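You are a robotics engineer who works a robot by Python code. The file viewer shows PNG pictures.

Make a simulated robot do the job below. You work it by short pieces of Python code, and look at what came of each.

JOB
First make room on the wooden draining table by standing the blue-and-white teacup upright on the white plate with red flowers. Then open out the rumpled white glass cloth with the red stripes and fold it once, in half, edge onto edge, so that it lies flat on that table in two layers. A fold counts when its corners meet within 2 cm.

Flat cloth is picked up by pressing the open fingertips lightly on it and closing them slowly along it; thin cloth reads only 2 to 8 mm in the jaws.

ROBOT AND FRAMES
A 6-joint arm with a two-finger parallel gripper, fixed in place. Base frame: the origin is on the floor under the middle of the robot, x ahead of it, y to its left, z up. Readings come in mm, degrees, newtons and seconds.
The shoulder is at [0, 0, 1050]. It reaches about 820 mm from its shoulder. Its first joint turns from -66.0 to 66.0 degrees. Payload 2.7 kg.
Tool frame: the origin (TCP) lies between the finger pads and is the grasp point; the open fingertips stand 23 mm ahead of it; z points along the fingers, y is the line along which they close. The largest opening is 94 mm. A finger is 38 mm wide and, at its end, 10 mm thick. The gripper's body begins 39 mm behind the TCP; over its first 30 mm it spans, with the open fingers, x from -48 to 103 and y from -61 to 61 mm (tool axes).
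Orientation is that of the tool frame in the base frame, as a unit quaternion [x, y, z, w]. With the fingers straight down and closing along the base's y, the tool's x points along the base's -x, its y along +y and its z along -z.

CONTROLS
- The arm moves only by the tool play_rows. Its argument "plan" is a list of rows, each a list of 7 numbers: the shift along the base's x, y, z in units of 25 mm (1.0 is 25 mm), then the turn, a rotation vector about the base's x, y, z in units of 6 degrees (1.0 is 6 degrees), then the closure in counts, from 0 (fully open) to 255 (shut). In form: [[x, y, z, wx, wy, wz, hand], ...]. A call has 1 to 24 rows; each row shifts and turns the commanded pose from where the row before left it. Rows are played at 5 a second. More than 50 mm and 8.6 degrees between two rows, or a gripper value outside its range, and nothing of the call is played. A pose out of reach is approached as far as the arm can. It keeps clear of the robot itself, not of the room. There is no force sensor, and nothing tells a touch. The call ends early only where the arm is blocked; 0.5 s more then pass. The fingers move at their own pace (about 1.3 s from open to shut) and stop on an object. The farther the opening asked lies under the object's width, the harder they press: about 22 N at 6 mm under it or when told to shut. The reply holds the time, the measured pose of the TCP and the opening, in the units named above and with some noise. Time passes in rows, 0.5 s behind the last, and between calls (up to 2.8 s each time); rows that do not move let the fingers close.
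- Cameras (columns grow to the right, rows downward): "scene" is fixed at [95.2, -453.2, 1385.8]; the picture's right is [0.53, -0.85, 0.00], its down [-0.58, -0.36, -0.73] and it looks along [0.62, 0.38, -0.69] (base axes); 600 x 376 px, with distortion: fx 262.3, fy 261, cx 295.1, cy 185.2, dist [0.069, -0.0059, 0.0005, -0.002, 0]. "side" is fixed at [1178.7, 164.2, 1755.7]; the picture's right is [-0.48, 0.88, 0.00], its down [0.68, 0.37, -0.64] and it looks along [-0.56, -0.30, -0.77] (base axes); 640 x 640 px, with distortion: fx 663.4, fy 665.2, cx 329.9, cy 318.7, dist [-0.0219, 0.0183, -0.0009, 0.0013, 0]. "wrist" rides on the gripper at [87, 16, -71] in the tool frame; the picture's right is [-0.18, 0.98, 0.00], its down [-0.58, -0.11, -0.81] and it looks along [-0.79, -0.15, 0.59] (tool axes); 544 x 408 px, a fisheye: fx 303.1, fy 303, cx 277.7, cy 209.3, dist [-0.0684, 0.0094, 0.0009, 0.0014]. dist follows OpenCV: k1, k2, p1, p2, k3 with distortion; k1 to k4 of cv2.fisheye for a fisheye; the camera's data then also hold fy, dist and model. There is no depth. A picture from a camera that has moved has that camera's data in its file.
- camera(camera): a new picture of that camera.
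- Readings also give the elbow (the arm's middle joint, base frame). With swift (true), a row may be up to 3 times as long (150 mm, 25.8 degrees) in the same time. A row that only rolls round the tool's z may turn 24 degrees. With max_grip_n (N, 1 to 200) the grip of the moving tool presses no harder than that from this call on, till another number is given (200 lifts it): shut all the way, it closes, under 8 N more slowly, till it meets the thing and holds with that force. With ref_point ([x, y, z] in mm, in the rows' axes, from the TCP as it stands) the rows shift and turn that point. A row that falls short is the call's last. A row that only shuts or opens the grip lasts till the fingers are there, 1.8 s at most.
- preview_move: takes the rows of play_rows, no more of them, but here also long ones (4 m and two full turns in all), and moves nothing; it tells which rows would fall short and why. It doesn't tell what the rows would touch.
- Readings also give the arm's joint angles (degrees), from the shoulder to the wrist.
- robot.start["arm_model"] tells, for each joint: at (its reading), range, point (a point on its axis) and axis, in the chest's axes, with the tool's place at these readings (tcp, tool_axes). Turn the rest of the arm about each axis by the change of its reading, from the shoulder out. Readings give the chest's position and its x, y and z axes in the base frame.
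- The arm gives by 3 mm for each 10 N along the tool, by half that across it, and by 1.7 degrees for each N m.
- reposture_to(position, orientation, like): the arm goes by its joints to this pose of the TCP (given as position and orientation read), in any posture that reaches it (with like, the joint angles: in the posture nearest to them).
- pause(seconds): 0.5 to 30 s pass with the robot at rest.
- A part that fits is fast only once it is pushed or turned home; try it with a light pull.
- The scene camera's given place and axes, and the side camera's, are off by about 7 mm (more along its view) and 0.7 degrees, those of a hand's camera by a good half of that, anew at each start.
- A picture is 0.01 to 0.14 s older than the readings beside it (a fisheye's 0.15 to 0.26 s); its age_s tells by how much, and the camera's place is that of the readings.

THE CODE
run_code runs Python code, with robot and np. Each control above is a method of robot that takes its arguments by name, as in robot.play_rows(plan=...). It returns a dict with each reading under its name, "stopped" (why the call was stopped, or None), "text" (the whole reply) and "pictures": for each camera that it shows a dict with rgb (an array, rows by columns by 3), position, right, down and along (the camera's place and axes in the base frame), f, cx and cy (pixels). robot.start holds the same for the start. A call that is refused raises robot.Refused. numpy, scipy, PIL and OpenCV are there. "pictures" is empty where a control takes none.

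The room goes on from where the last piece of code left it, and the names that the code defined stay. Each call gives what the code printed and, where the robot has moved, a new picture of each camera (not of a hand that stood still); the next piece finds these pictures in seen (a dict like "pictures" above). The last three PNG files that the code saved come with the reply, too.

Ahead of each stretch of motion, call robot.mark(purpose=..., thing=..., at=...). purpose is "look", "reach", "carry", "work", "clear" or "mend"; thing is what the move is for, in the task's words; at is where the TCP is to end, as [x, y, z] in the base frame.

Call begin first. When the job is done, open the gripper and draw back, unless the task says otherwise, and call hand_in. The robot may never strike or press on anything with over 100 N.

Request:
begin()

```text
The code runs in /workdir/runs/start0.
clock: 0.0
position: [212.7, -269.2, 1153.6]
orientation: [0.001, 1.0, -0.001, -0.001]
width: 94.3
joint angles: [43.4, -1.2, 0.0, 104.1, 0.0, 77.1, -43.4]
elbow: [17.0, -13.8, 1371.5]
chest position: [-0.7, 0.9, 1049.8]
chest axes: [[1.0, 0.0, 0.0], [0.0, 1.0, 0.0], [0.0, 0.0, 1.0]]
at 0 s; pictures: scene, wrist, side
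```

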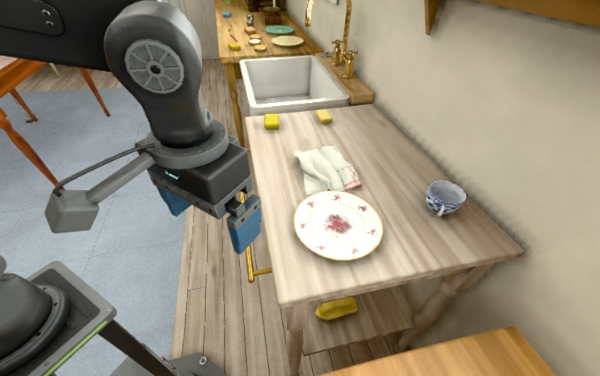

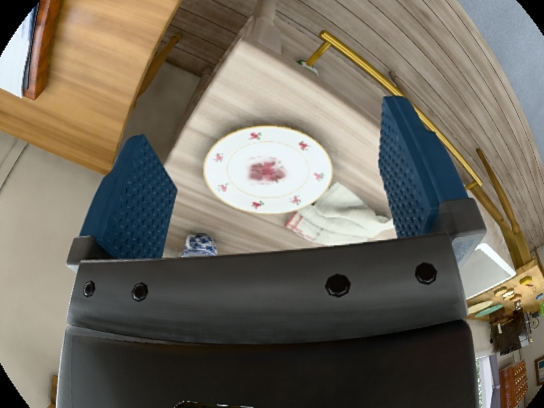

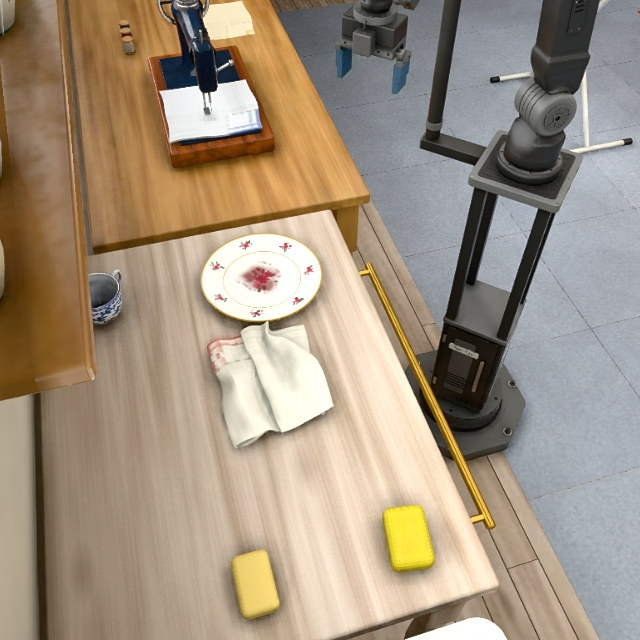

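```python
import numpy as np, cv2
from PIL import Image
s=robot.start
for k,v in s.items():
    if k!='pictures': print(k,v)
for k,p in s['pictures'].items():
    print(k,{a:b for a,b in p.items() if a!='rgb'})
def crop(p,box,sc,name):
    im=Image.fromarray(p['rgb']).crop(box)
    im=im.resize((int(im.width*sc),int(im.height*sc)),Image.BICUBIC); im.save(name)
P0=s['pictures']
crop(P0['scene'],(230,90,540,320),4,'a.png')
crop(P0['side'],(60,200,380,470),4,'b.png')
crop(P0['wrist'],(150,100,420,280),4,'c.png')
```

```text
stopped None
text clock: 0.0
position: [212.7, -269.2, 1153.6]
orientation: [0.001, 1.0, -0.001, -0.001]
width: 94.3
joint angles: [43.4, -1.2, 0.0, 104.1, 0.0, 77.1, -43.4]
elbow: [17.0, -13.8, 1371.5]
chest position: [-0.7, 0.9, 1049.8]
chest axes: [[1.0, 0.0, 0.0], [0.0, 1.0, 0.0], [0.0, 0.0, 1.0]]
clock 0.0
position [212.7, -269.2, 1153.6]
orientation [0.001, 1.0, -0.001, -0.001]
width 94.3
joint angles [43.4, -1.2, 0.0, 104.1, 0.0, 77.1, -43.4]
elbow [17.0, -13.8, 1371.5]
chest position [-0.7, 0.9, 1049.8]
chest axes [[1.0, 0.0, 0.0], [0.0, 1.0, 0.0], [0.0, 0.0, 1.0]]
arm_model {'at': [43.44, -1.19, 0.0, 104.11, 0.0, 77.06, -43.43], 'range': [[-64.0, 64.0], [-84.0, 118.0], [0.0, 0.0], [2.0, 147.0], [-164.0, 164.0], [-115.0, 115.0], [-172.0, 172.0]], 'point': [[0.0, 0.0, -117.0], [0.0, 0.0, 0.0], [-1.5, 1.4, 96.0], [15.6, -14.8, 320.5], [92.7, -87.8, 325.1], [213.3, -268.9, 276.5], [213.3, -268.9, 211.5]], 'axis': [[0.0, 0.0, -1.0], [0.6876, 0.7261, 0.0], [0.0, 0.0, 0.0], [0.6876, 0.7261, 0.0], [0.7077, -0.6702, -0.2234], [0.6876, 0.7261, 0.0], [0.0003, -0.0003, -1.0]], 'slides': [False, False, False, False, False, False, False], 'tcp': [213.3, -269.0, 104.5], 'tool_axes': [[-1.0, 0.0001, -0.0003], [0.0001, 1.0, -0.0003], [0.0003, -0.0003, -1.0]]}
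scene {'position': array([  95.2, -453.2, 1385.8]), 'right': array([ 0.528 , -0.8493,  0.    ]), 'down': array([-0.5824, -0.3621, -0.7278]), 'along': array([ 0.6181,  0.3843, -0.6858]), 'f': 262.3, 'cx': 295.1, 'cy': 185.2, 'fy': 261.0, 'dist': array([ 0.069 , -0.0059,  0.0005, -0.002 ,  0.    ]), 'model': 'radial', 'age_s': 0.115}
wrist {'position': array([ 127.9, -252.1, 1226. ]), 'right': array([ 1.832e-01,  9.831e-01, -6.000e-04]), 'down': array([ 0.5807, -0.1077,  0.8069]), 'along': array([ 0.7932, -0.1482, -0.5906]), 'f': 303.1, 'cx': 277.7, 'cy': 209.3, 'fy': 303.0, 'dist': array([-0.0684,  0.0094,  0.0009,  0.0014]), 'model': 'fisheye', 'age_s': 0.219}
side {'position': array([1178.7,  164.2, 1755.7]), 'right': array([-0.4754,  0.8798,  0.    ]), 'down': array([ 0.676 ,  0.3653, -0.6399]), 'along': array([-0.563 , -0.3042, -0.7684]), 'f': 663.4, 'cx': 329.9, 'cy': 318.7, 'fy': 665.2, 'dist': array([-0.0219,  0.0183, -0.0009,  0.0013,  0.    ]), 'model': 'radial', 'age_s': 0.126}
at 0 s; pictures: a.png, b.png, c.png
```

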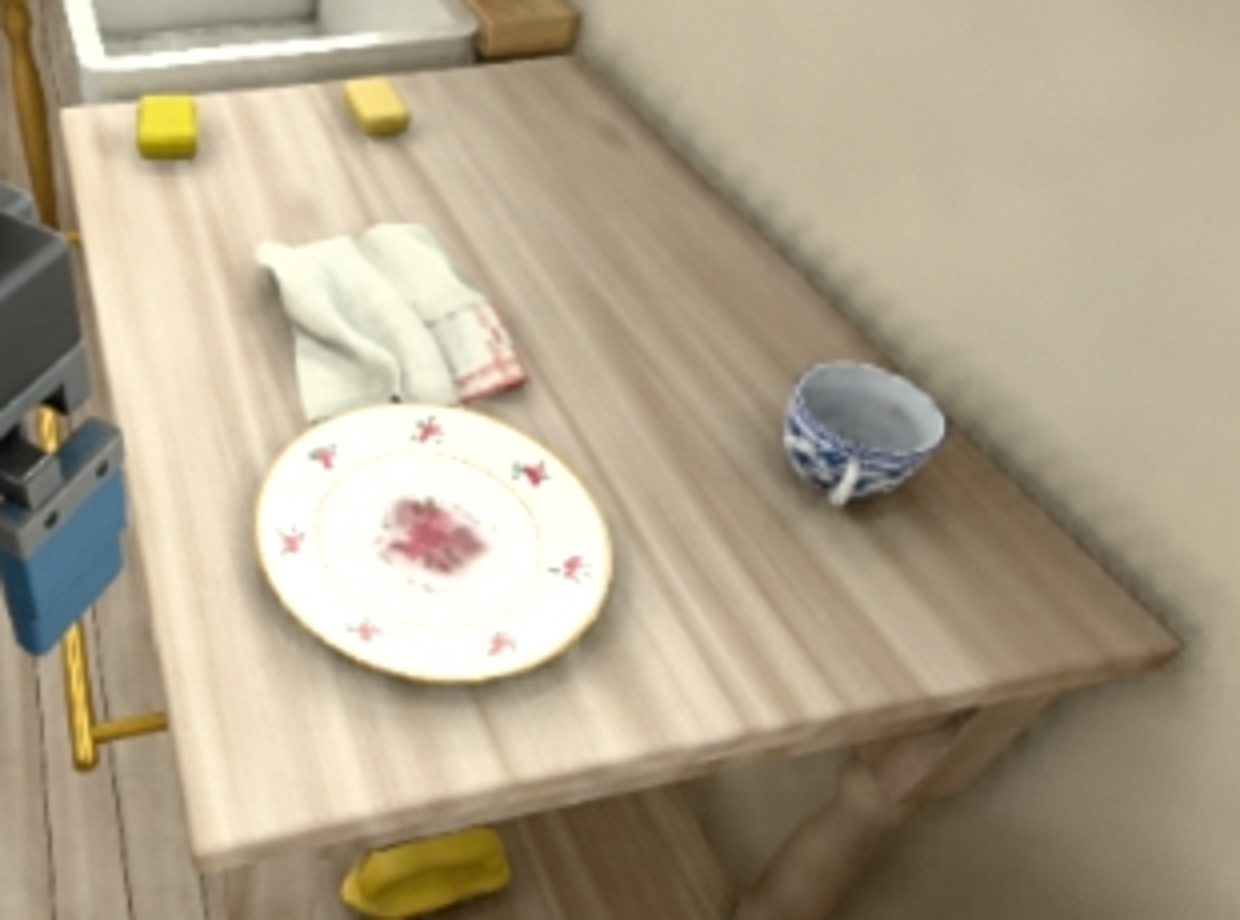

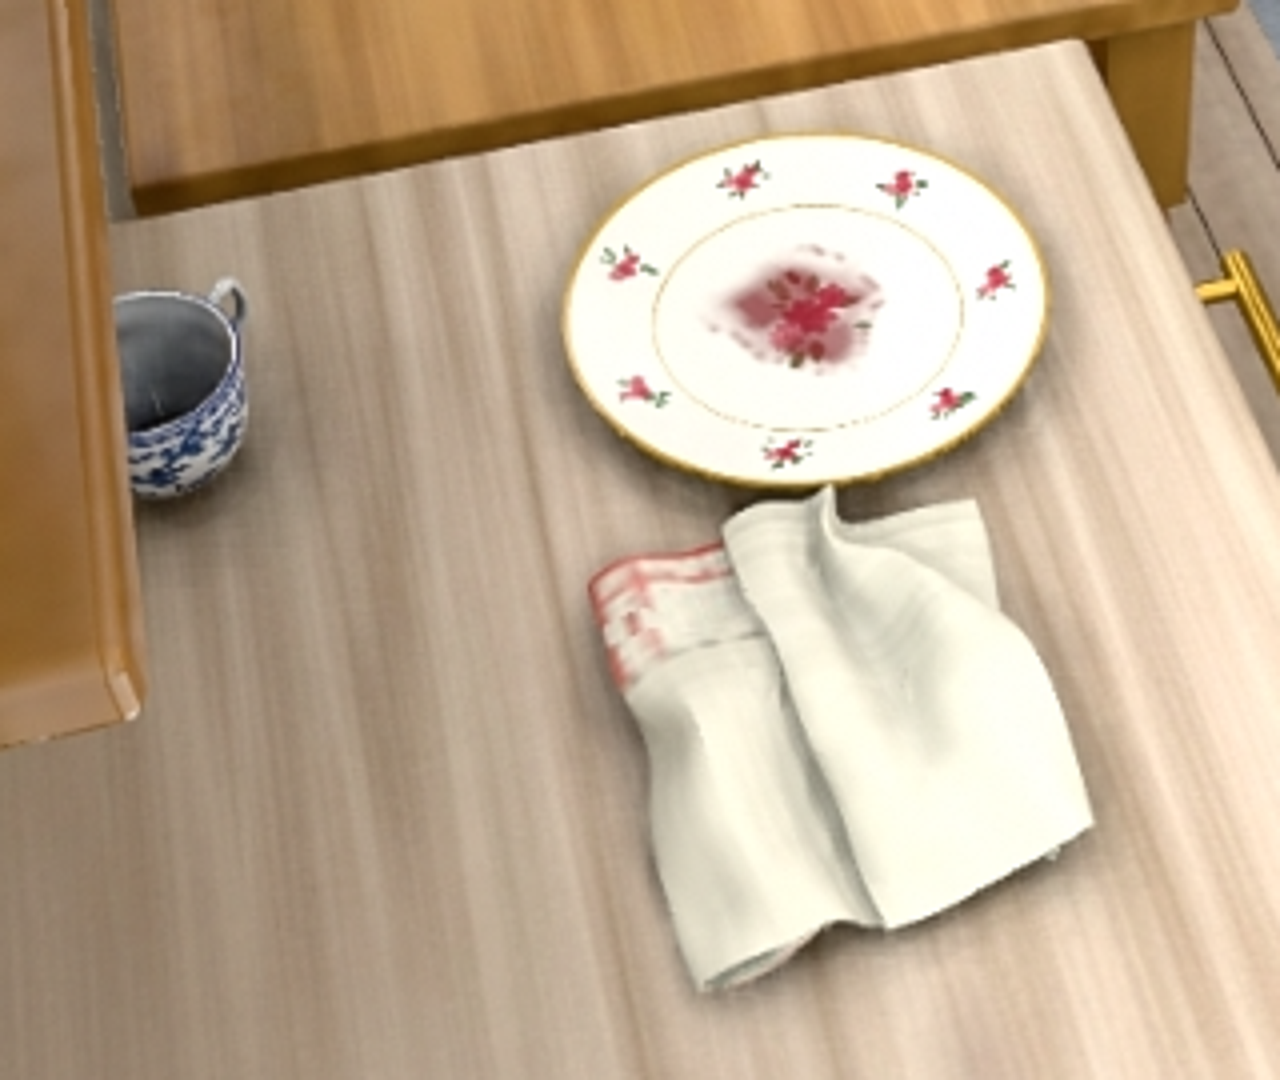

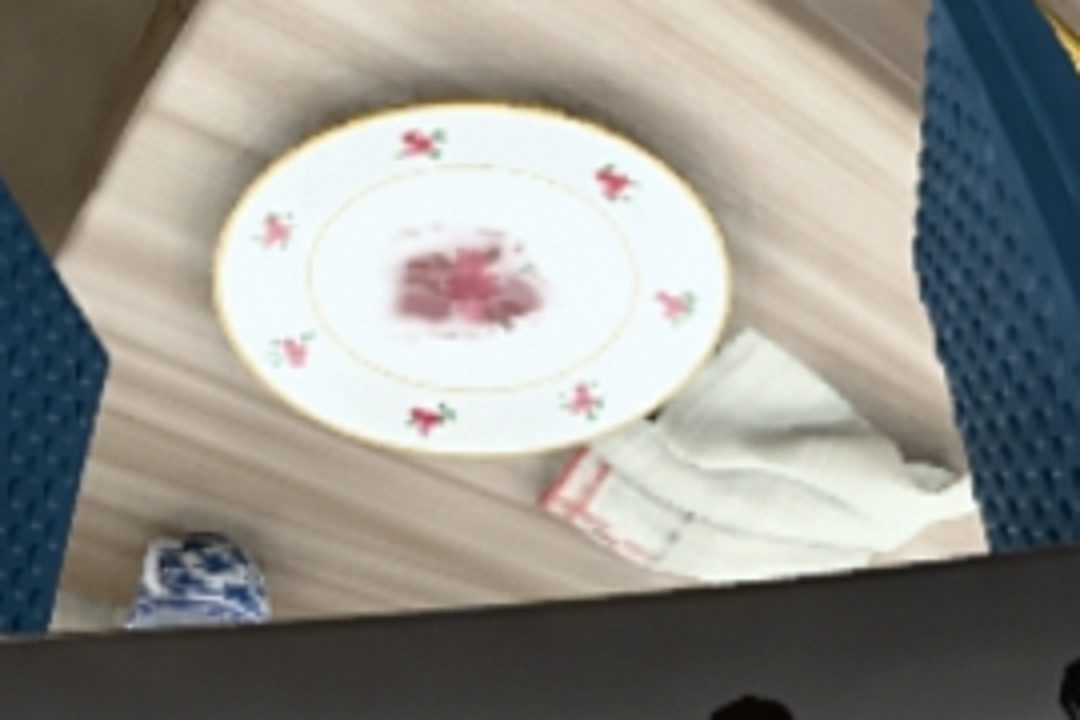

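```python
from scipy.spatial.transform import Rotation as R
from scipy.optimize import least_squares
def K(p): return np.array([[p['f'],0,p['cx']],[0,p.get('fy',p['f']),p['cy']],[0,0,1.]])
def Rm(p): return np.array([p['right'],p['down'],p['along']],float)
def ray(p,uv):
    uv=np.array(uv,float).reshape(-1,1,2)
    if p['model']=='fisheye': n=cv2.fisheye.undistortPoints(uv,K(p),np.array(p['dist'],float))
    else: n=cv2.undistortPoints(uv,K(p),np.array(p['dist'],float))
    n=n.reshape(-1,2); d=np.c_[n,np.ones(len(n))]@Rm(p)
    return d/np.linalg.norm(d,axis=1,keepdims=True)
def proj(p,X):
    X=np.array(X,float).reshape(-1,3); c=(X-p['position'])@Rm(p).T
    if p['model']=='fisheye':
        r=np.hypot(c[:,0],c[:,1]); th=np.arctan2(r,c[:,2]); k=p['dist']
        td=th*(1+k[0]*th**2+k[1]*th**4+k[2]*th**6+k[3]*th**8)
        s_=td/np.maximum(r,1e-9)
        return np.c_[p['f']*c[:,0]*s_+p['cx'],p['fy']*c[:,1]*s_+p['cy']]
    u,_=cv2.projectPoints(c,np.zeros(3),np.zeros(3),K(p),np.array(p['dist'],float))
    return u.reshape(-1,2)
def onz(p,uv,z):
    d=ray(p,uv); t=(z-p['position'][2])/d[:,2]
    return p['position']+d*t[:,None]
def tri(obs):
    A=np.zeros((3,3));b=np.zeros(3)
    for p,uv in obs:
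        d=ray(p,uv)[0];M=np.eye(3)-np.outer(d,d);A+=M;b+=M@p['position']
    X=np.linalg.solve(A,b)
    return X,[np.round(proj(p,X)[0]-uv,1) for p,uv in obs]
def avg(cam,n=6):
    ps=[robot.camera(camera=cam)['pictures'][cam] for i in range(n)]
    q=dict(ps[-1]); q['rgb']=np.mean([p['rgb'].astype(float) for p in ps],0).round().astype(np.uint8)
    q['position']=np.mean([p['position'] for p in ps],0)
    return q
np.set_printoptions(precision=1,suppress=True,linewidth=160)
sc,sd,wr=P0['scene'],P0['side'],P0['wrist']
A=lambda x,y:(230+(x+.5)/4-.5,90+(y+.5)/4-.5)
B=lambda x,y:(60+(x+.5)/4-.5,200+(y+.5)/4-.5)
C=lambda x,y:(150+(x+.5)/4-.5,100+(y+.5)/4-.5)
pts={'tab corner':[(sc,A(195,858)),(sd,B(1080,40)),(wr,(240,39))],
'far corner':[(sc,A(62,110)),(sd,(497,586))],
'plate c':[(sc,A(432,535)),(sd,B(805,308)),(wr,C(472,285))],
'f1':[(sc,A(428,430)),(sd,B(785,452)),(wr,C(580,401))],
'f2':[(sc,A(533,473)),(sd,B(637,389)),(wr,C(428,420))],
'f3':[(sc,A(571,568)),(sd,B(626,265)),(wr,C(293,351))],
'f4':[(sc,A(500,643)),(sd,B(742,180)),(wr,C(273,231))],
'f5':[(sc,A(365,630)),(sd,B(902,185)),(wr,C(419,144))],
'f6':[(sc,A(291,542)),(sd,B(996,279)),(wr,C(612,182))],
'f7':[(sc,A(324,457)),(sd,B(947,402)),(wr,C(673,304))],
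'red corner':[(sc,A(526,380)),(sd,B(590,585)),(wr,C(540,503))],
'white corner':[(sc,A(308,420)),(sd,B(975,500)),(wr,C(748,328))],
'cloth far left':[(sc,A(258,250)),(sd,B(1093,825))],
'cloth far right':[(sc,A(422,225)),(sd,B(700,990))],
'cloth mid':[(sc,A(355,238)),(sd,B(885,928))],
'peak':[(sc,A(395,375)),(sd,B(830,487))],
'handle':[(sc,A(840,495)),(sd,B(228,283))],
}
for k,o in pts.items(): print(k,*tri(o))
```

```text
tab corner [ 261.8 -321.6  859.5] [array([4.3, 3.8]), array([ 4.5, -1. ]), array([3.3, 3.9])]
far corner [814.3 226.1 852.1] [array([1.3, 0.3]), array([ 3.9, -0.8])]
plate c [ 498.7 -336.8  870.2] [array([3.8, 1.5]), array([5. , 0.4]), array([1.3, 1.9])]
f1 [ 578.1 -298.5  874.6] [array([4.3, 0.9]), array([ 4.3, -0.4]), array([2.7, 0.4])]
f2 [ 579.2 -373.3  875.1] [array([4.9, 0.8]), array([5.3, 0.3]), array([2.3, 0.5])]
f3 [ 518.2 -420.9  875.4] [array([5.7, 1.4]), array([5.3, 0.3]), array([2.8, 0.9])]
f4 [ 445.2 -405.   875.8] [array([5.5, 2.3]), array([ 4.9, -0.1]), array([3.3, 1.7])]
f5 [ 412.  -336.7  876.4] [array([4.7, 2.1]), array([ 4.7, -0.3]), array([2.8, 1.9])]
f6 [ 444.1 -268.3  875.7] [array([3.9, 1.6]), array([ 4.3, -0.5]), array([2.3, 1.5])]
f7 [ 518.8 -250.6  874.3] [array([4.1, 1.1]), array([ 4.6, -0.5]), array([2.2, 0.7])]
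red corner [ 673.5 -334.1  865.3] [array([4.7, 0.2]), array([5.5, 0.2]), array([ 2.1, -0.1])]
white corner [ 553.5 -217.8  862.3] [array([3.5, 0.9]), array([ 4.2, -0.5]), array([1.9, 0.5])]
cloth far left [685.9 -89.7 880.1] [array([1.9, 0.1]), array([ 4.1, -0.2])]
cloth far right [ 811.5 -183.7  866.5] [array([ 3.5, -0.3]), array([7.9, 0.7])]
cloth mid [ 758.1 -141.   868.1] [array([ 1.9, -0.1]), array([4.2, 0.1])]
peak [ 598.9 -258.9  893.6] [array([ 3.3, -0.2]), array([5.4, 0.4])]
handle [ 638.5 -539.1  906.4] [array([ 7.8, -1.3]), array([8.8, 3.7])]
at 0 s; pictures: none, as the robot has not moved
```

```python
sc=avg('scene',10); sd=avg('side',10); wr=avg('wrist',10)
crop(sc,(415,170,480,230),16,'a.png')
crop(sd,(70,255,140,340),12,'b.png')
crop(wr,(165,220,235,270),14,'c.png')
for z in (900,920,940):
    print(z,onz(sc,[A(868,408)],z),onz(sd,[B(160,360)],z))
print(tri([(sc,A(868,408)),(sd,B(160,360))]))
```

```text
900 [[ 719.4 -526.6  900. ]] [[ 685.3 -560.1  900. ]]
920 [[ 693.7 -523.6  920. ]] [[ 696.8 -543.2  920. ]]
940 [[ 668.  -520.5  940. ]] [[ 708.4 -526.2  940. ]]
(array([ 698.3, -530.5,  922.7]), [array([ 3.9, -0.8]), array([4.7, 2.1])])
at 0 s; pictures: a.png, b.png, c.png
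```

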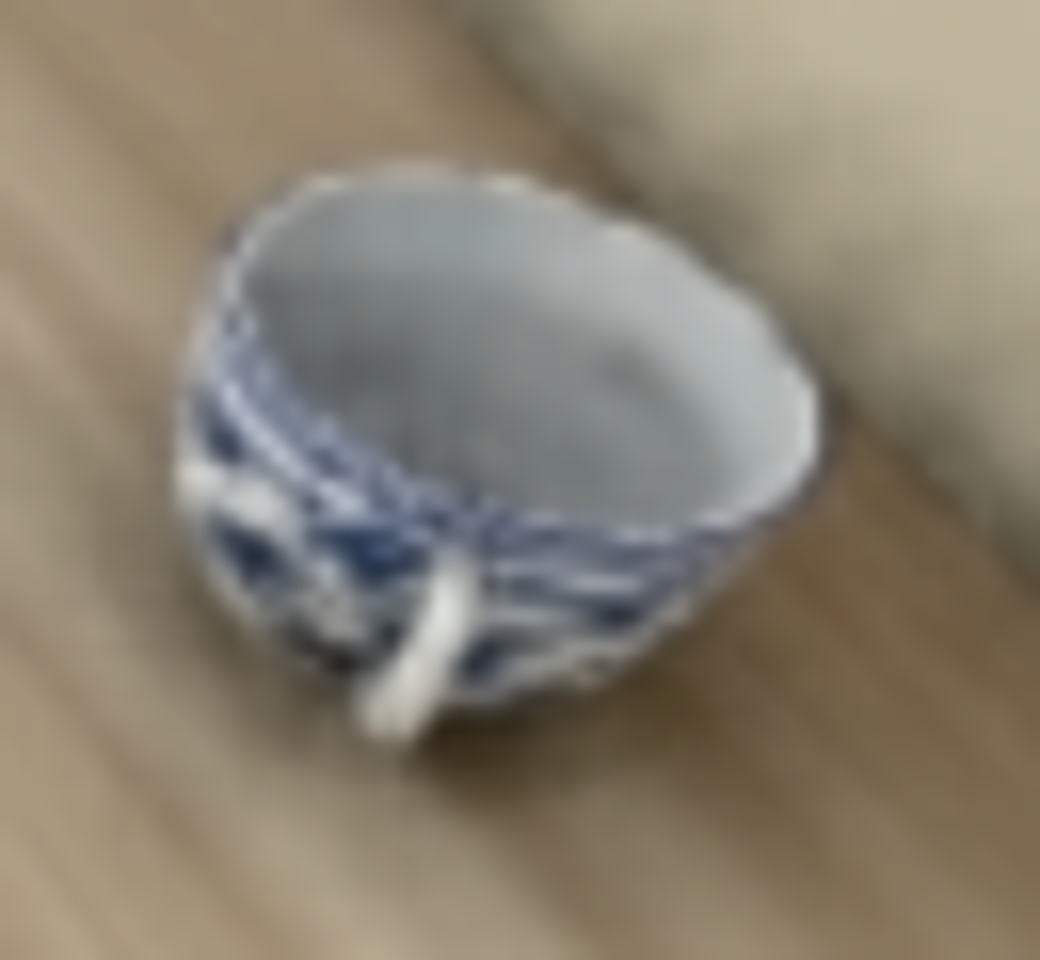

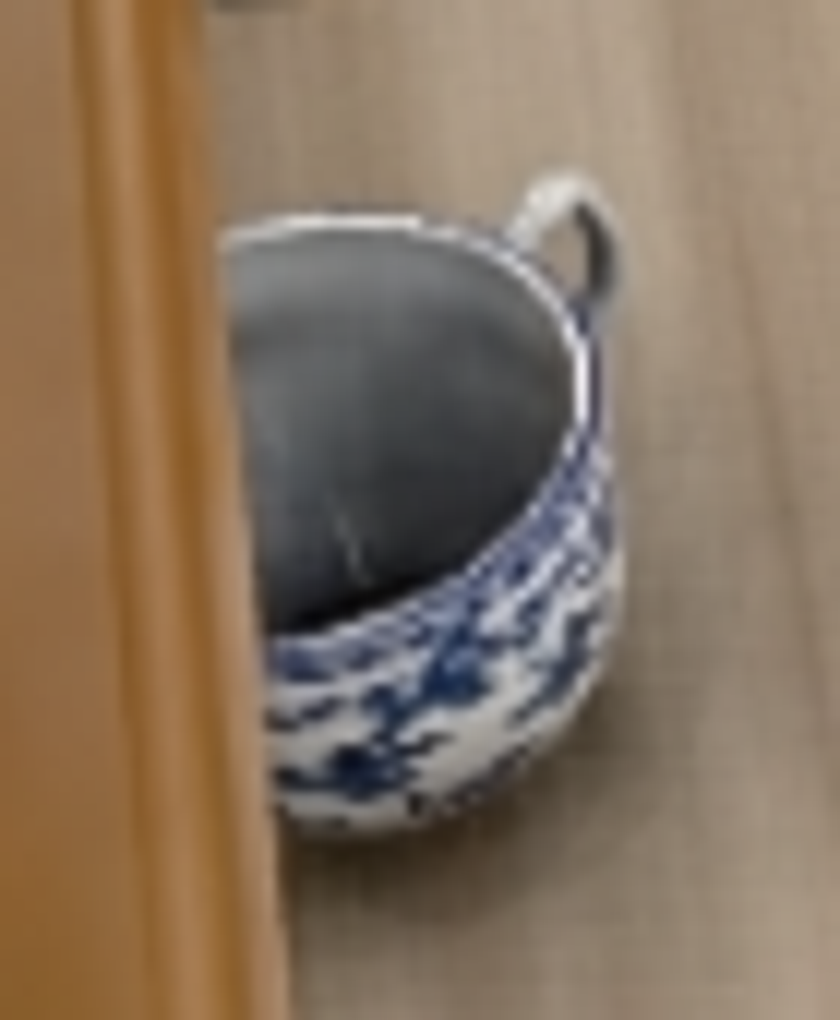

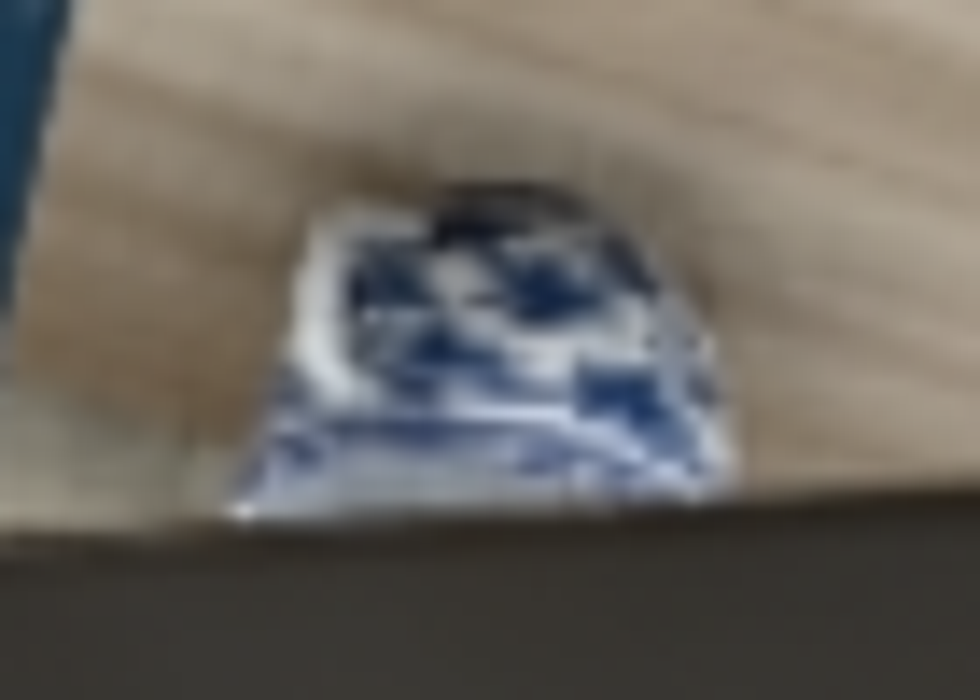

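```python
crop(sc,(145,160,275,265),9,'a.png')
crop(sd,(325,10,425,105),10,'b.png')
crop(wr,(0,0,544,408),2.4,'c.png')
def quat_of(r): return R.from_quat(r['orientation'])
R0=R.from_quat(s['orientation']); T0=np.array(s['position'])
def toolR(az,pitch,roll=0):
    # az: heading deg; pitch: 0 = straight down, 90 = horizontal outward; roll about tool z
    return R.from_euler('z',az,degrees=True)*R.from_euler('y',-pitch,degrees=True)*R.from_quat([0,1,0,0])*R.from_euler('z',roll,degrees=True)
def rows_to(Ta,Ra,Tb,Rb,n,h):
    d=(np.array(Tb)-Ta)/25/n; w=np.degrees((Rb*Ra.inv()).as_rotvec())/6/n
    return [list(d)+list(w)+[h]]*n
for rad in (780,800,810,820,840):
    az=-39
    Tb=[rad*np.cos(np.radians(az)),rad*np.sin(np.radians(az)),920]
    r=robot.preview_move(plan=rows_to(T0,R0,Tb,toolR(az,80),20,0))
    print(rad,r['text'])
```

```text
780 every row is in reach
800 every row is in reach
810 would fall short: row 20 (row 20: the arm is stretched; short by 13.0 mm and 2.0 degrees; no clear posture reaches the last pose from here)
820 would fall short: row 20 (row 20: the arm is stretched; short by 27.0 mm and 4.0 degrees; no clear posture reaches the last pose from here)
840 would fall short: row 19, 20 (row 19: the arm is stretched; short by 24.0 mm and 4.0 degrees; no clear posture reaches the last pose from here)
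at 0 s; pictures: scene, wrist, side, a.png, b.png, c.png
```

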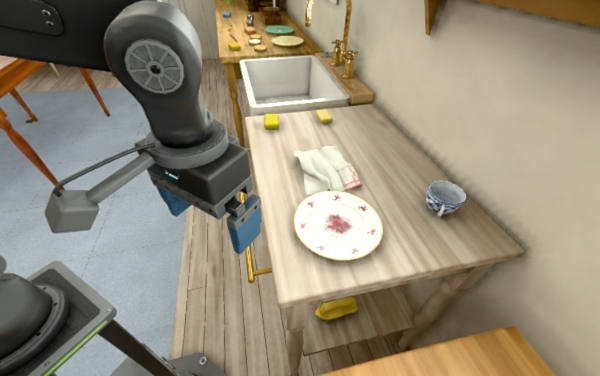

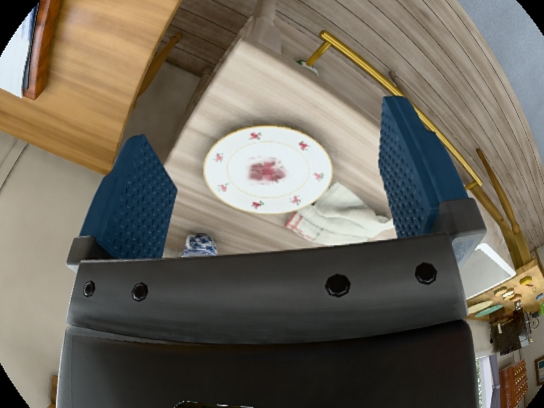

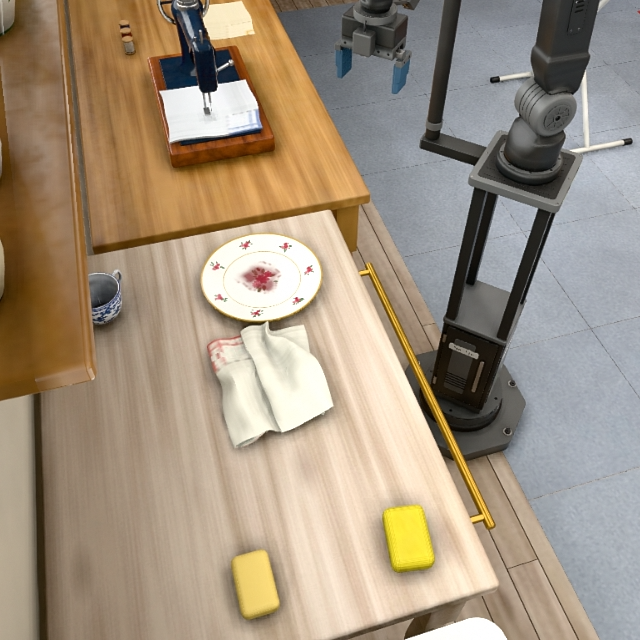

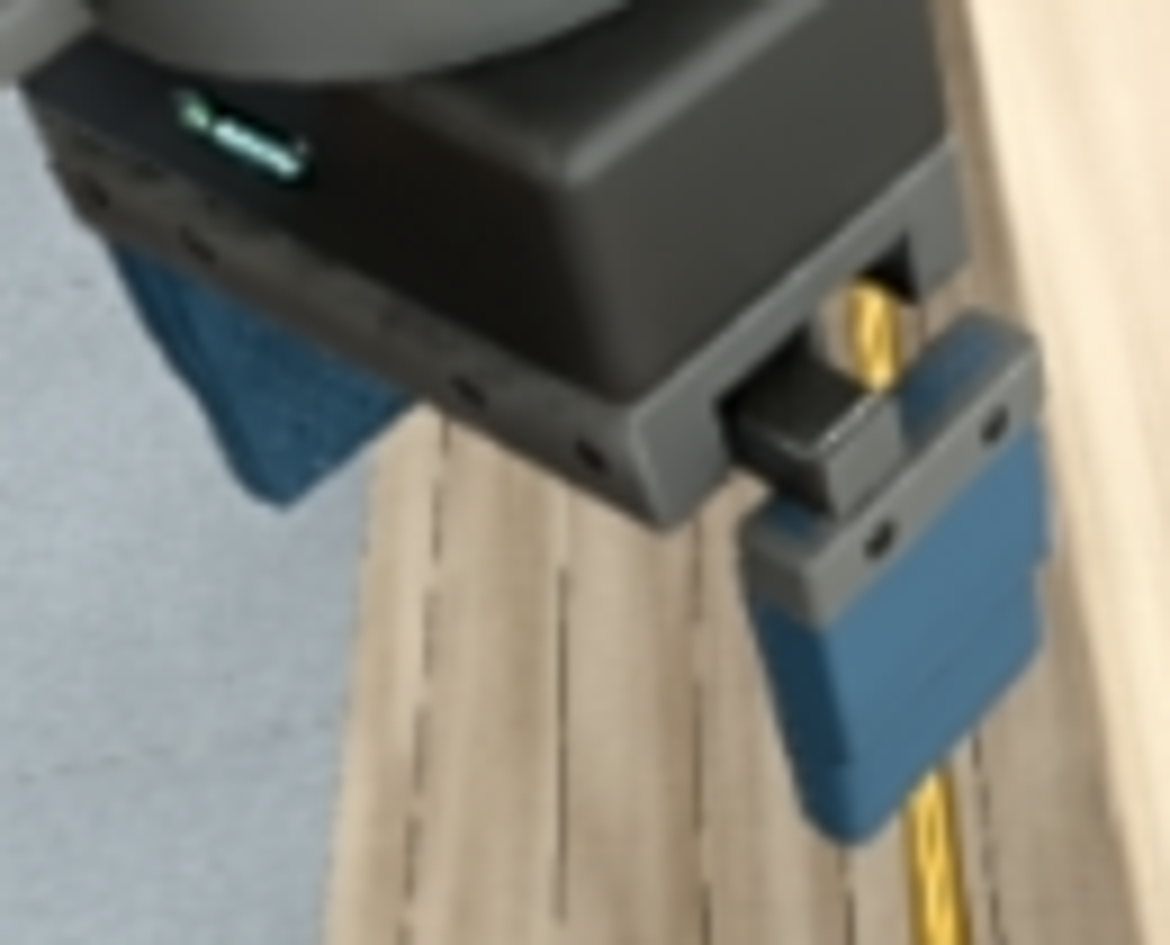

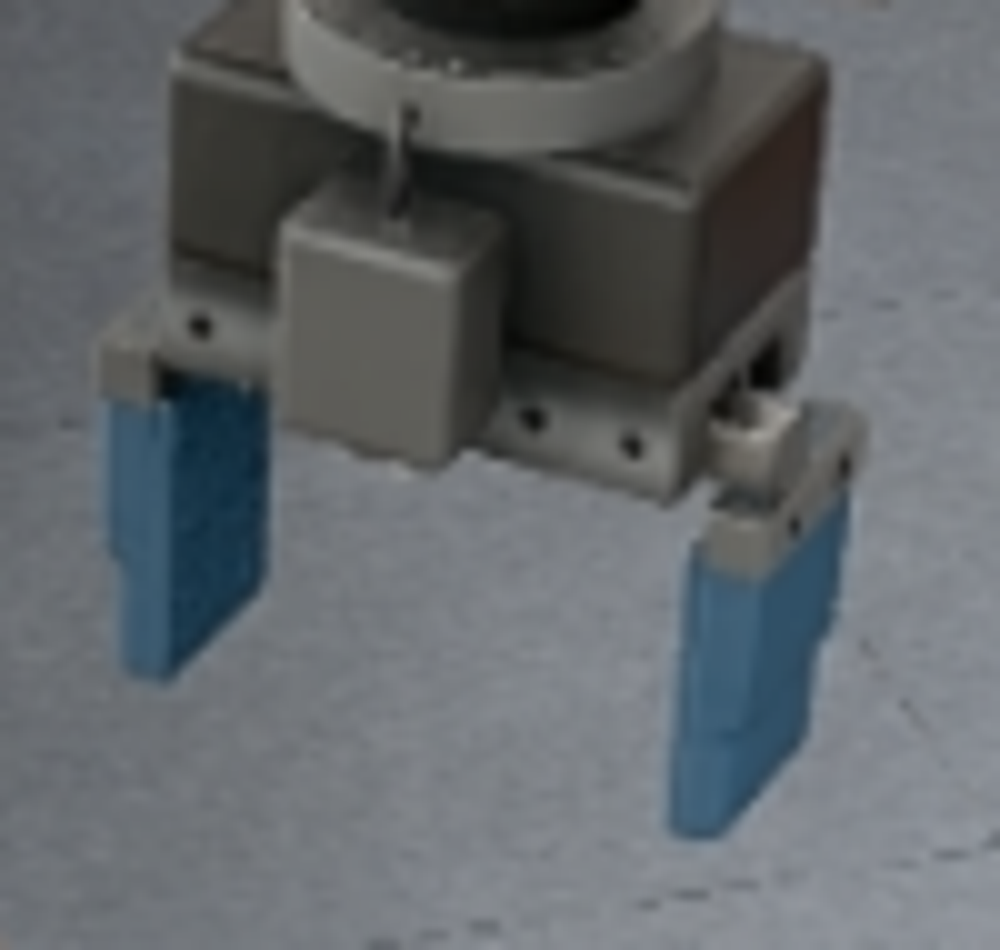

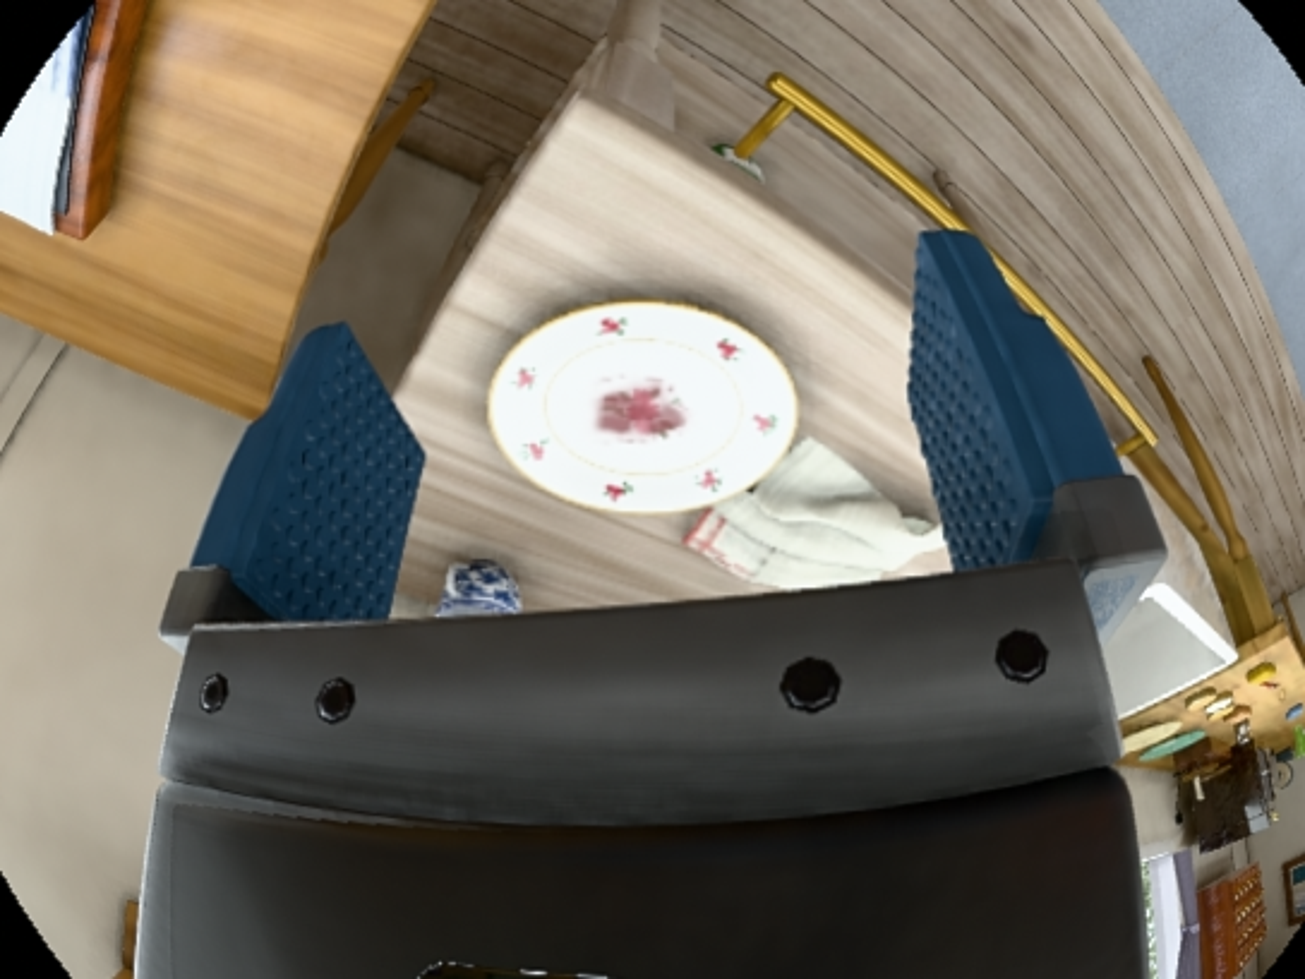

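```python
def cr(x0,y0,k): return lambda x,y:(x0+(x+.5)/k-.5,y0+(y+.5)/k-.5)
a9=cr(145,160,9); b10=cr(325,10,10); c24=cr(0,0,2.4)
Tm=np.array([213.1,-269.1,1154.2]); Rt=R.from_quat([0,1,0,0])
def tp(x,y,z): return Tm+Rt.apply([x,y,z])
known=[('scene',tp(19,-57,23),a9(855,850)),('scene',tp(-19,-57,23),a9(1042,652)),('scene',tp(19,47,23),a9(285,508)),
('side',tp(-19,-47,23),b10(168,684)),('side',tp(19,-47,23),b10(268,580)),('side',tp(-19,-57,23),b10(123,675)),
('side',tp(-19,47,23),b10(670,832)),('side',tp(-19,57,23),b10(720,842)),('side',tp(19,57,23),b10(808,737)),
('wrist',tp(19,-47,23),c24(345,321)),('wrist',tp(-19,-47,23),c24(426,458)),('wrist',tp(19,47,23),c24(920,231)),('wrist',tp(-19,47,23),c24(907,400))]
cams0={'scene':sc,'side':sd,'wrist':wr}
for c,X,uv in known: print(c,np.round(proj(cams0[c],X)[0]-uv,1))
def adj(p,v):
    q=dict(p); q['position']=p['position']+v[:3]; r=R.from_rotvec(np.radians(v[3:]))
    for k in('right','down','along'): q[k]=r.apply(np.array(p[k]))
    return q
nm={id(P0['scene']):'scene',id(P0['side']):'side',id(P0['wrist']):'wrist'}
tie={k:[(nm[id(p)],uv) for p,uv in o] for k,o in pts.items() if k not in('handle','cloth far right','peak')}
crop(sc,(230,70,540,330),4,'a.png')
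crop(sd,(200,480,520,640),4,'b.png')
crop(sd,(300,180,420,300),8,'c.png')
```

```text
scene [3.6 6.8]
scene [4.2 3.9]
scene [0.4 5.2]
side [4.3 2.5]
side [4.2 2.8]
side [3.8 1.9]
side [3.  1.8]
side [3.3 2.3]
side [3.7 2.1]
wrist [15.3  2.8]
wrist [14.   0.8]
wrist [3.3 5.8]
wrist [3.9 1.9]
at 0 s; pictures: a.png, b.png, c.png
```

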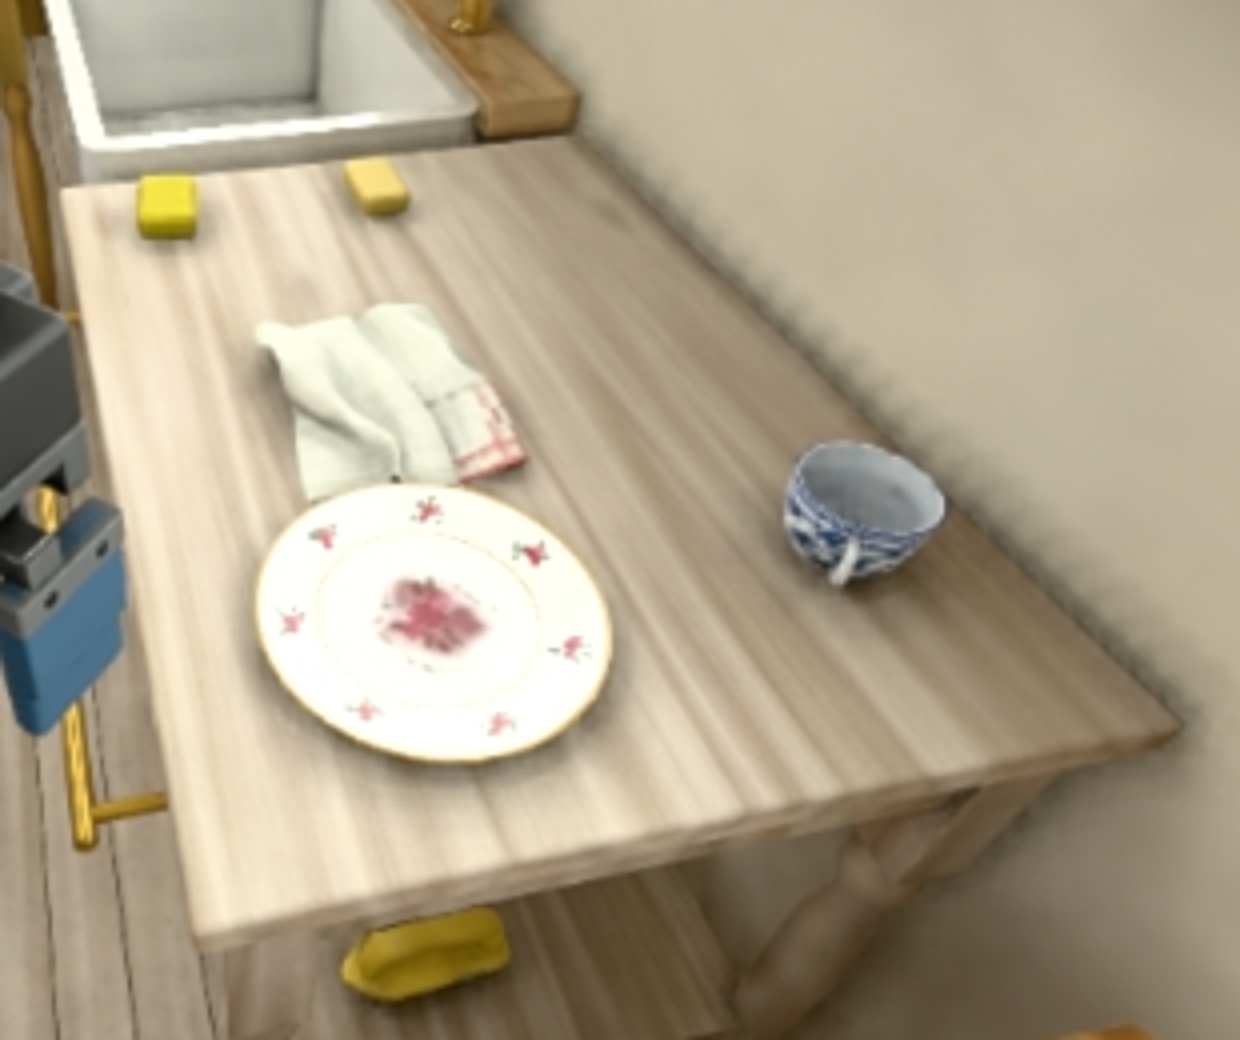

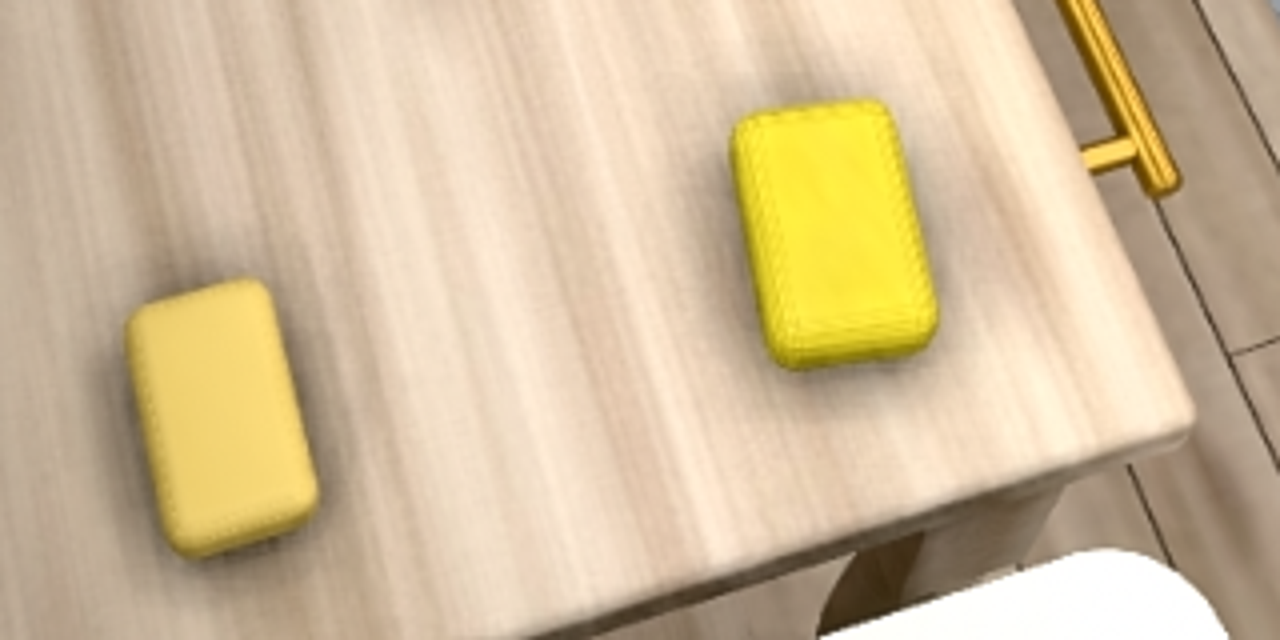

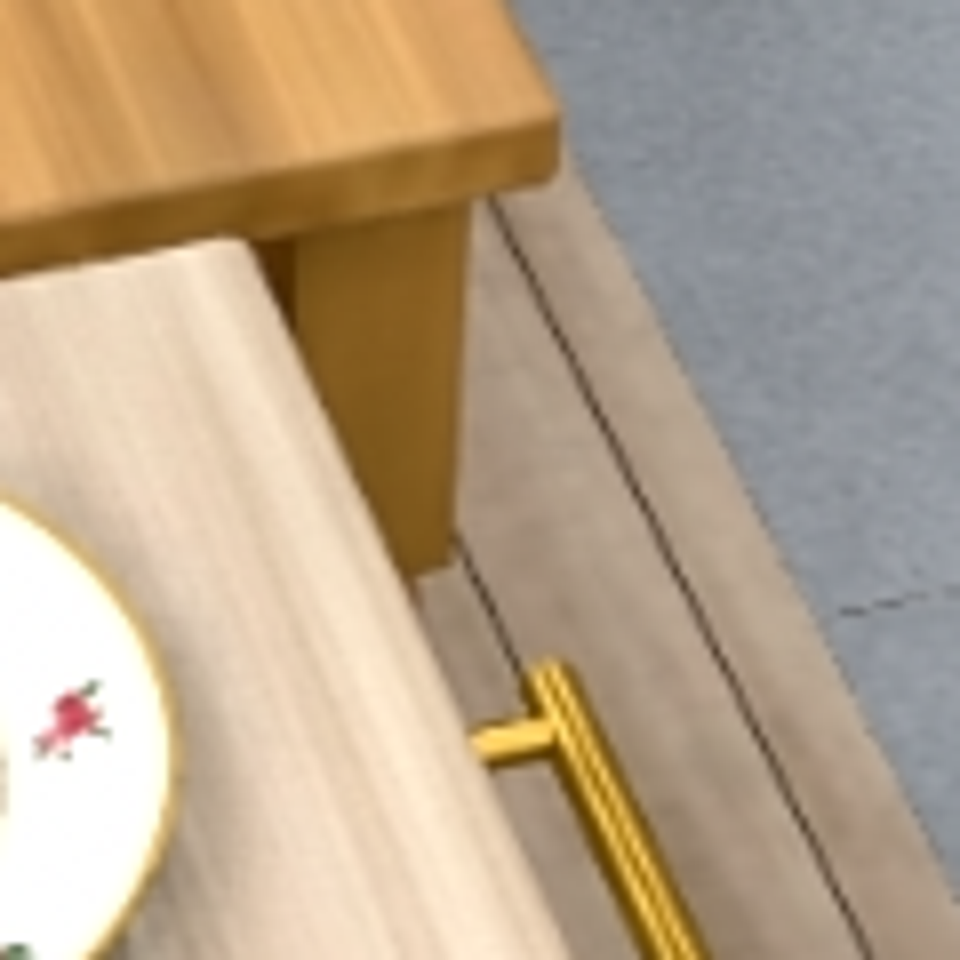

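```python
a4=cr(230,70,4); b4=cr(200,480,4); c8=cr(300,180,8)
tie['far corner']=[('scene',a4(61,189)),('side',b4(1198,420))]
tie['tab corner']=[('scene',a4(195,938)),('side',c8(242,236)),('wrist',c24(578,90))]
tie['rail j']=[('scene',a4(82,812)),('side',c8(572,730)),('wrist',c24(792,96))]
tie['rail e']=[('scene',a4(85,845)),('side',c8(545,668)),('wrist',c24(773,80))]
tie['sponge']=[('scene',a4(167,197)),('side',b4(832,215))]
tie['soap']=[('scene',a4(376,180)),('side',b4(222,405))]
names=list(tie); cn=['scene','side','wrist']
X0=np.array([tri([(cams0[c],uv) for c,uv in tie[k]])[0] for k in names])
def res(v):
    cs={c:adj(cams0[c],v[6*i:6*i+6]) for i,c in enumerate(cn)}
    X=v[18:].reshape(-1,3); r=[]
    for k,x in zip(names,X):
        for c,uv in tie[k]: r+=list((proj(cs[c],x)[0]-uv)/0.6)
    for c,x,uv in known: r+=list((proj(cs[c],x)[0]-uv)/(3 if c=='wrist' else 1.2 if c=='scene' else .7))
    for i,c in enumerate(cn):
        f=.6 if c=='wrist' else 1
        r+=list(v[6*i:6*i+3]/(6*f))+list(v[6*i+3:6*i+6]/(.5*f))
    zf=np.array([X[names.index('f%d'%i)][2] for i in range(1,8)]); r+=list((zf-zf.mean())/1.)
    r.append((X[names.index('far corner')][2]-X[names.index('tab corner')][2])/1.5)
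    return np.array(r)
sol=least_squares(res,np.r_[np.zeros(18),X0.ravel()],loss='soft_l1')
np.set_printoptions(precision=2)
print(sol.x[:18].reshape(3,6),sol.cost)
np.set_printoptions(precision=1)
cal={c:sol.x[6*i:6*i+6] for i,c in enumerate(cn)}
cs={c:adj(cams0[c],cal[c]) for c in cn}
for k,x in zip(names,sol.x[18:].reshape(-1,3)): print(k,x,[np.round(proj(cs[c],x)[0]-uv,1) for c,uv in tie[k]])
for c,X,uv in known: print(c,np.round(proj(cs[c],X)[0]-uv,1))
ca=cr(415,170,16); cb=cr(70,255,12)
rim={'scene':[ca(*q) for q in [(235,290),(270,220),(330,180),(420,168),(520,185),(620,225),(720,290),(790,370),(812,430),(780,490),(700,530),(620,530),(520,508),(420,475),(330,420),(265,355)]],
'side':[cb(*q) for q in [(230,240),(300,222),(400,222),(480,240),(540,285),(580,350),(580,420),(550,490),(480,560),(400,605),(330,630),(275,640)]]}
def rr(v):
    r=[]
    for c in rim:
        P=onz(cs[c],rim[c],v[2]); r+=list(np.hypot(P[:,0]-v[0],P[:,1]-v[1])-v[3])
    return r
f=least_squares(rr,[698,-530,920,40]); print('rim',f.x,np.array(f.fun))
print('handle',tri([(cs['scene'],ca(425,660)),(cs['side'],cb(565,185))]))
print('handle top root',tri([(cs['scene'],ca(455,565)),(cs['side'],cb(520,240))]))
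```

```text
[[ -7.89 -10.31   6.85  -0.45  -0.34   0.16]
 [ -1.48  -4.92  -3.96   0.5    0.13  -0.28]
 [  5.67   2.8   -3.66  -0.02  -0.     0.25]] 19.385394750275413
tab corner [ 261.1 -320.7  853.3] [array([-0.5,  0.5]), array([0.3, 0.1]), array([-0.1,  1. ])]
far corner [813.1 228.1 853.4] [array([-0.2,  0. ]), array([-0.1,  0. ])]
plate c [ 499.7 -335.9  867.6] [array([-0.8,  0.2]), array([0.3, 0.4]), array([-1.3,  0.6])]
f1 [ 579.7 -297.3  872.6] [array([0.1, 0.1]), array([-0.3, -0.2]), array([ 0.6, -0.2])]
f2 [ 580.9 -372.5  873. ] [array([ 0. , -0.1]), array([0.2, 0.3]), array([-0.3, -0.1])]
f3 [ 519.9 -420.4  872.8] [array([ 0., -0.]), array([0.1, 0.1]), array([-0.1, -0.1])]
f4 [ 446.7 -404.7  872.6] [array([-0.1,  0.2]), array([-0.1, -0.1]), array([0.2, 0.1])]
f5 [ 413.6 -335.9  872.7] [array([ 0.1, -0.1]), array([0., 0.]), array([ 0. , -0.1])]
f6 [ 445.6 -267.1  872.6] [array([ 0.1, -0.1]), array([-0.1, -0.1]), array([ 0.1, -0.1])]
f7 [ 520.4 -249.5  872.2] [array([ 0.5, -0.1]), array([ 0.1, -0.3]), array([0.2, 0. ])]
red corner [ 675.1 -333.3  864.4] [array([ 0.4, -0.2]), array([0.3, 0.1]), array([-0.2, -0. ])]
white corner [ 555.  -216.5  860.1] [array([ 0.2, -0.1]), array([-0.1, -0.1]), array([ 0.1, -0.1])]
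cloth far left [686.7 -89.1 878.7] [array([-0.4, -0. ]), array([-0.2,  0. ])]
cloth mid [ 758.5 -140.4  867.6] [array([-0.8,  0. ]), array([-0.2, -0. ])]
rail j [ 311.7 -199.7  779.9] [array([0.5, 0.3]), array([-0.4, -0.2]), array([ 1.1, -0.1])]
rail e [ 297.3 -213.   782.1] [array([ 0.1, -0.9]), array([0.3, 0.1]), array([-0.4, -0.3])]
sponge [818.5  94.9 882.8] [array([0.2, 0. ]), array([ 0.1, -0. ])]
soap [967.9 -53.7 877.3] [array([ 0., -0.]), array([0., 0.])]
scene [0.  0.2]
scene [ 0.1 -1. ]
scene [-0.2  0.4]
side [0.4 0. ]
side [0.3 0.3]
side [-0.1 -0.6]
side [-0.7 -0.4]
side [-0.3  0.2]
side [0. 0.]
wrist [ 1.1 -0.3]
wrist [ 2.3 -0.2]
wrist [-1.3 -0.5]
wrist [-0.2  0. ]
rim [ 702.3 -536.8  922.8   40.1] [ 0.3 -1.   0.4  1.2  0.5 -0.7 -1.2 -0.5  0.9  0.8  1.5  0.5 -1.2 -0.6 -0.7 -0.3 -0.8 -0.2 -0.2  0.5 -0.   0.4  0.4  0.5  0.2 -0.2 -0.1 -0.2]
handle (array([ 639.4, -541.4,  910.4]), [array([ 0.9, -0.1]), array([1. , 0.4])])
handle top root (array([ 654.4, -538.5,  915.5]), [array([-0.3,  0. ]), array([-0.3, -0.1])])
at 0 s; pictures: none, as the robot has not moved
```

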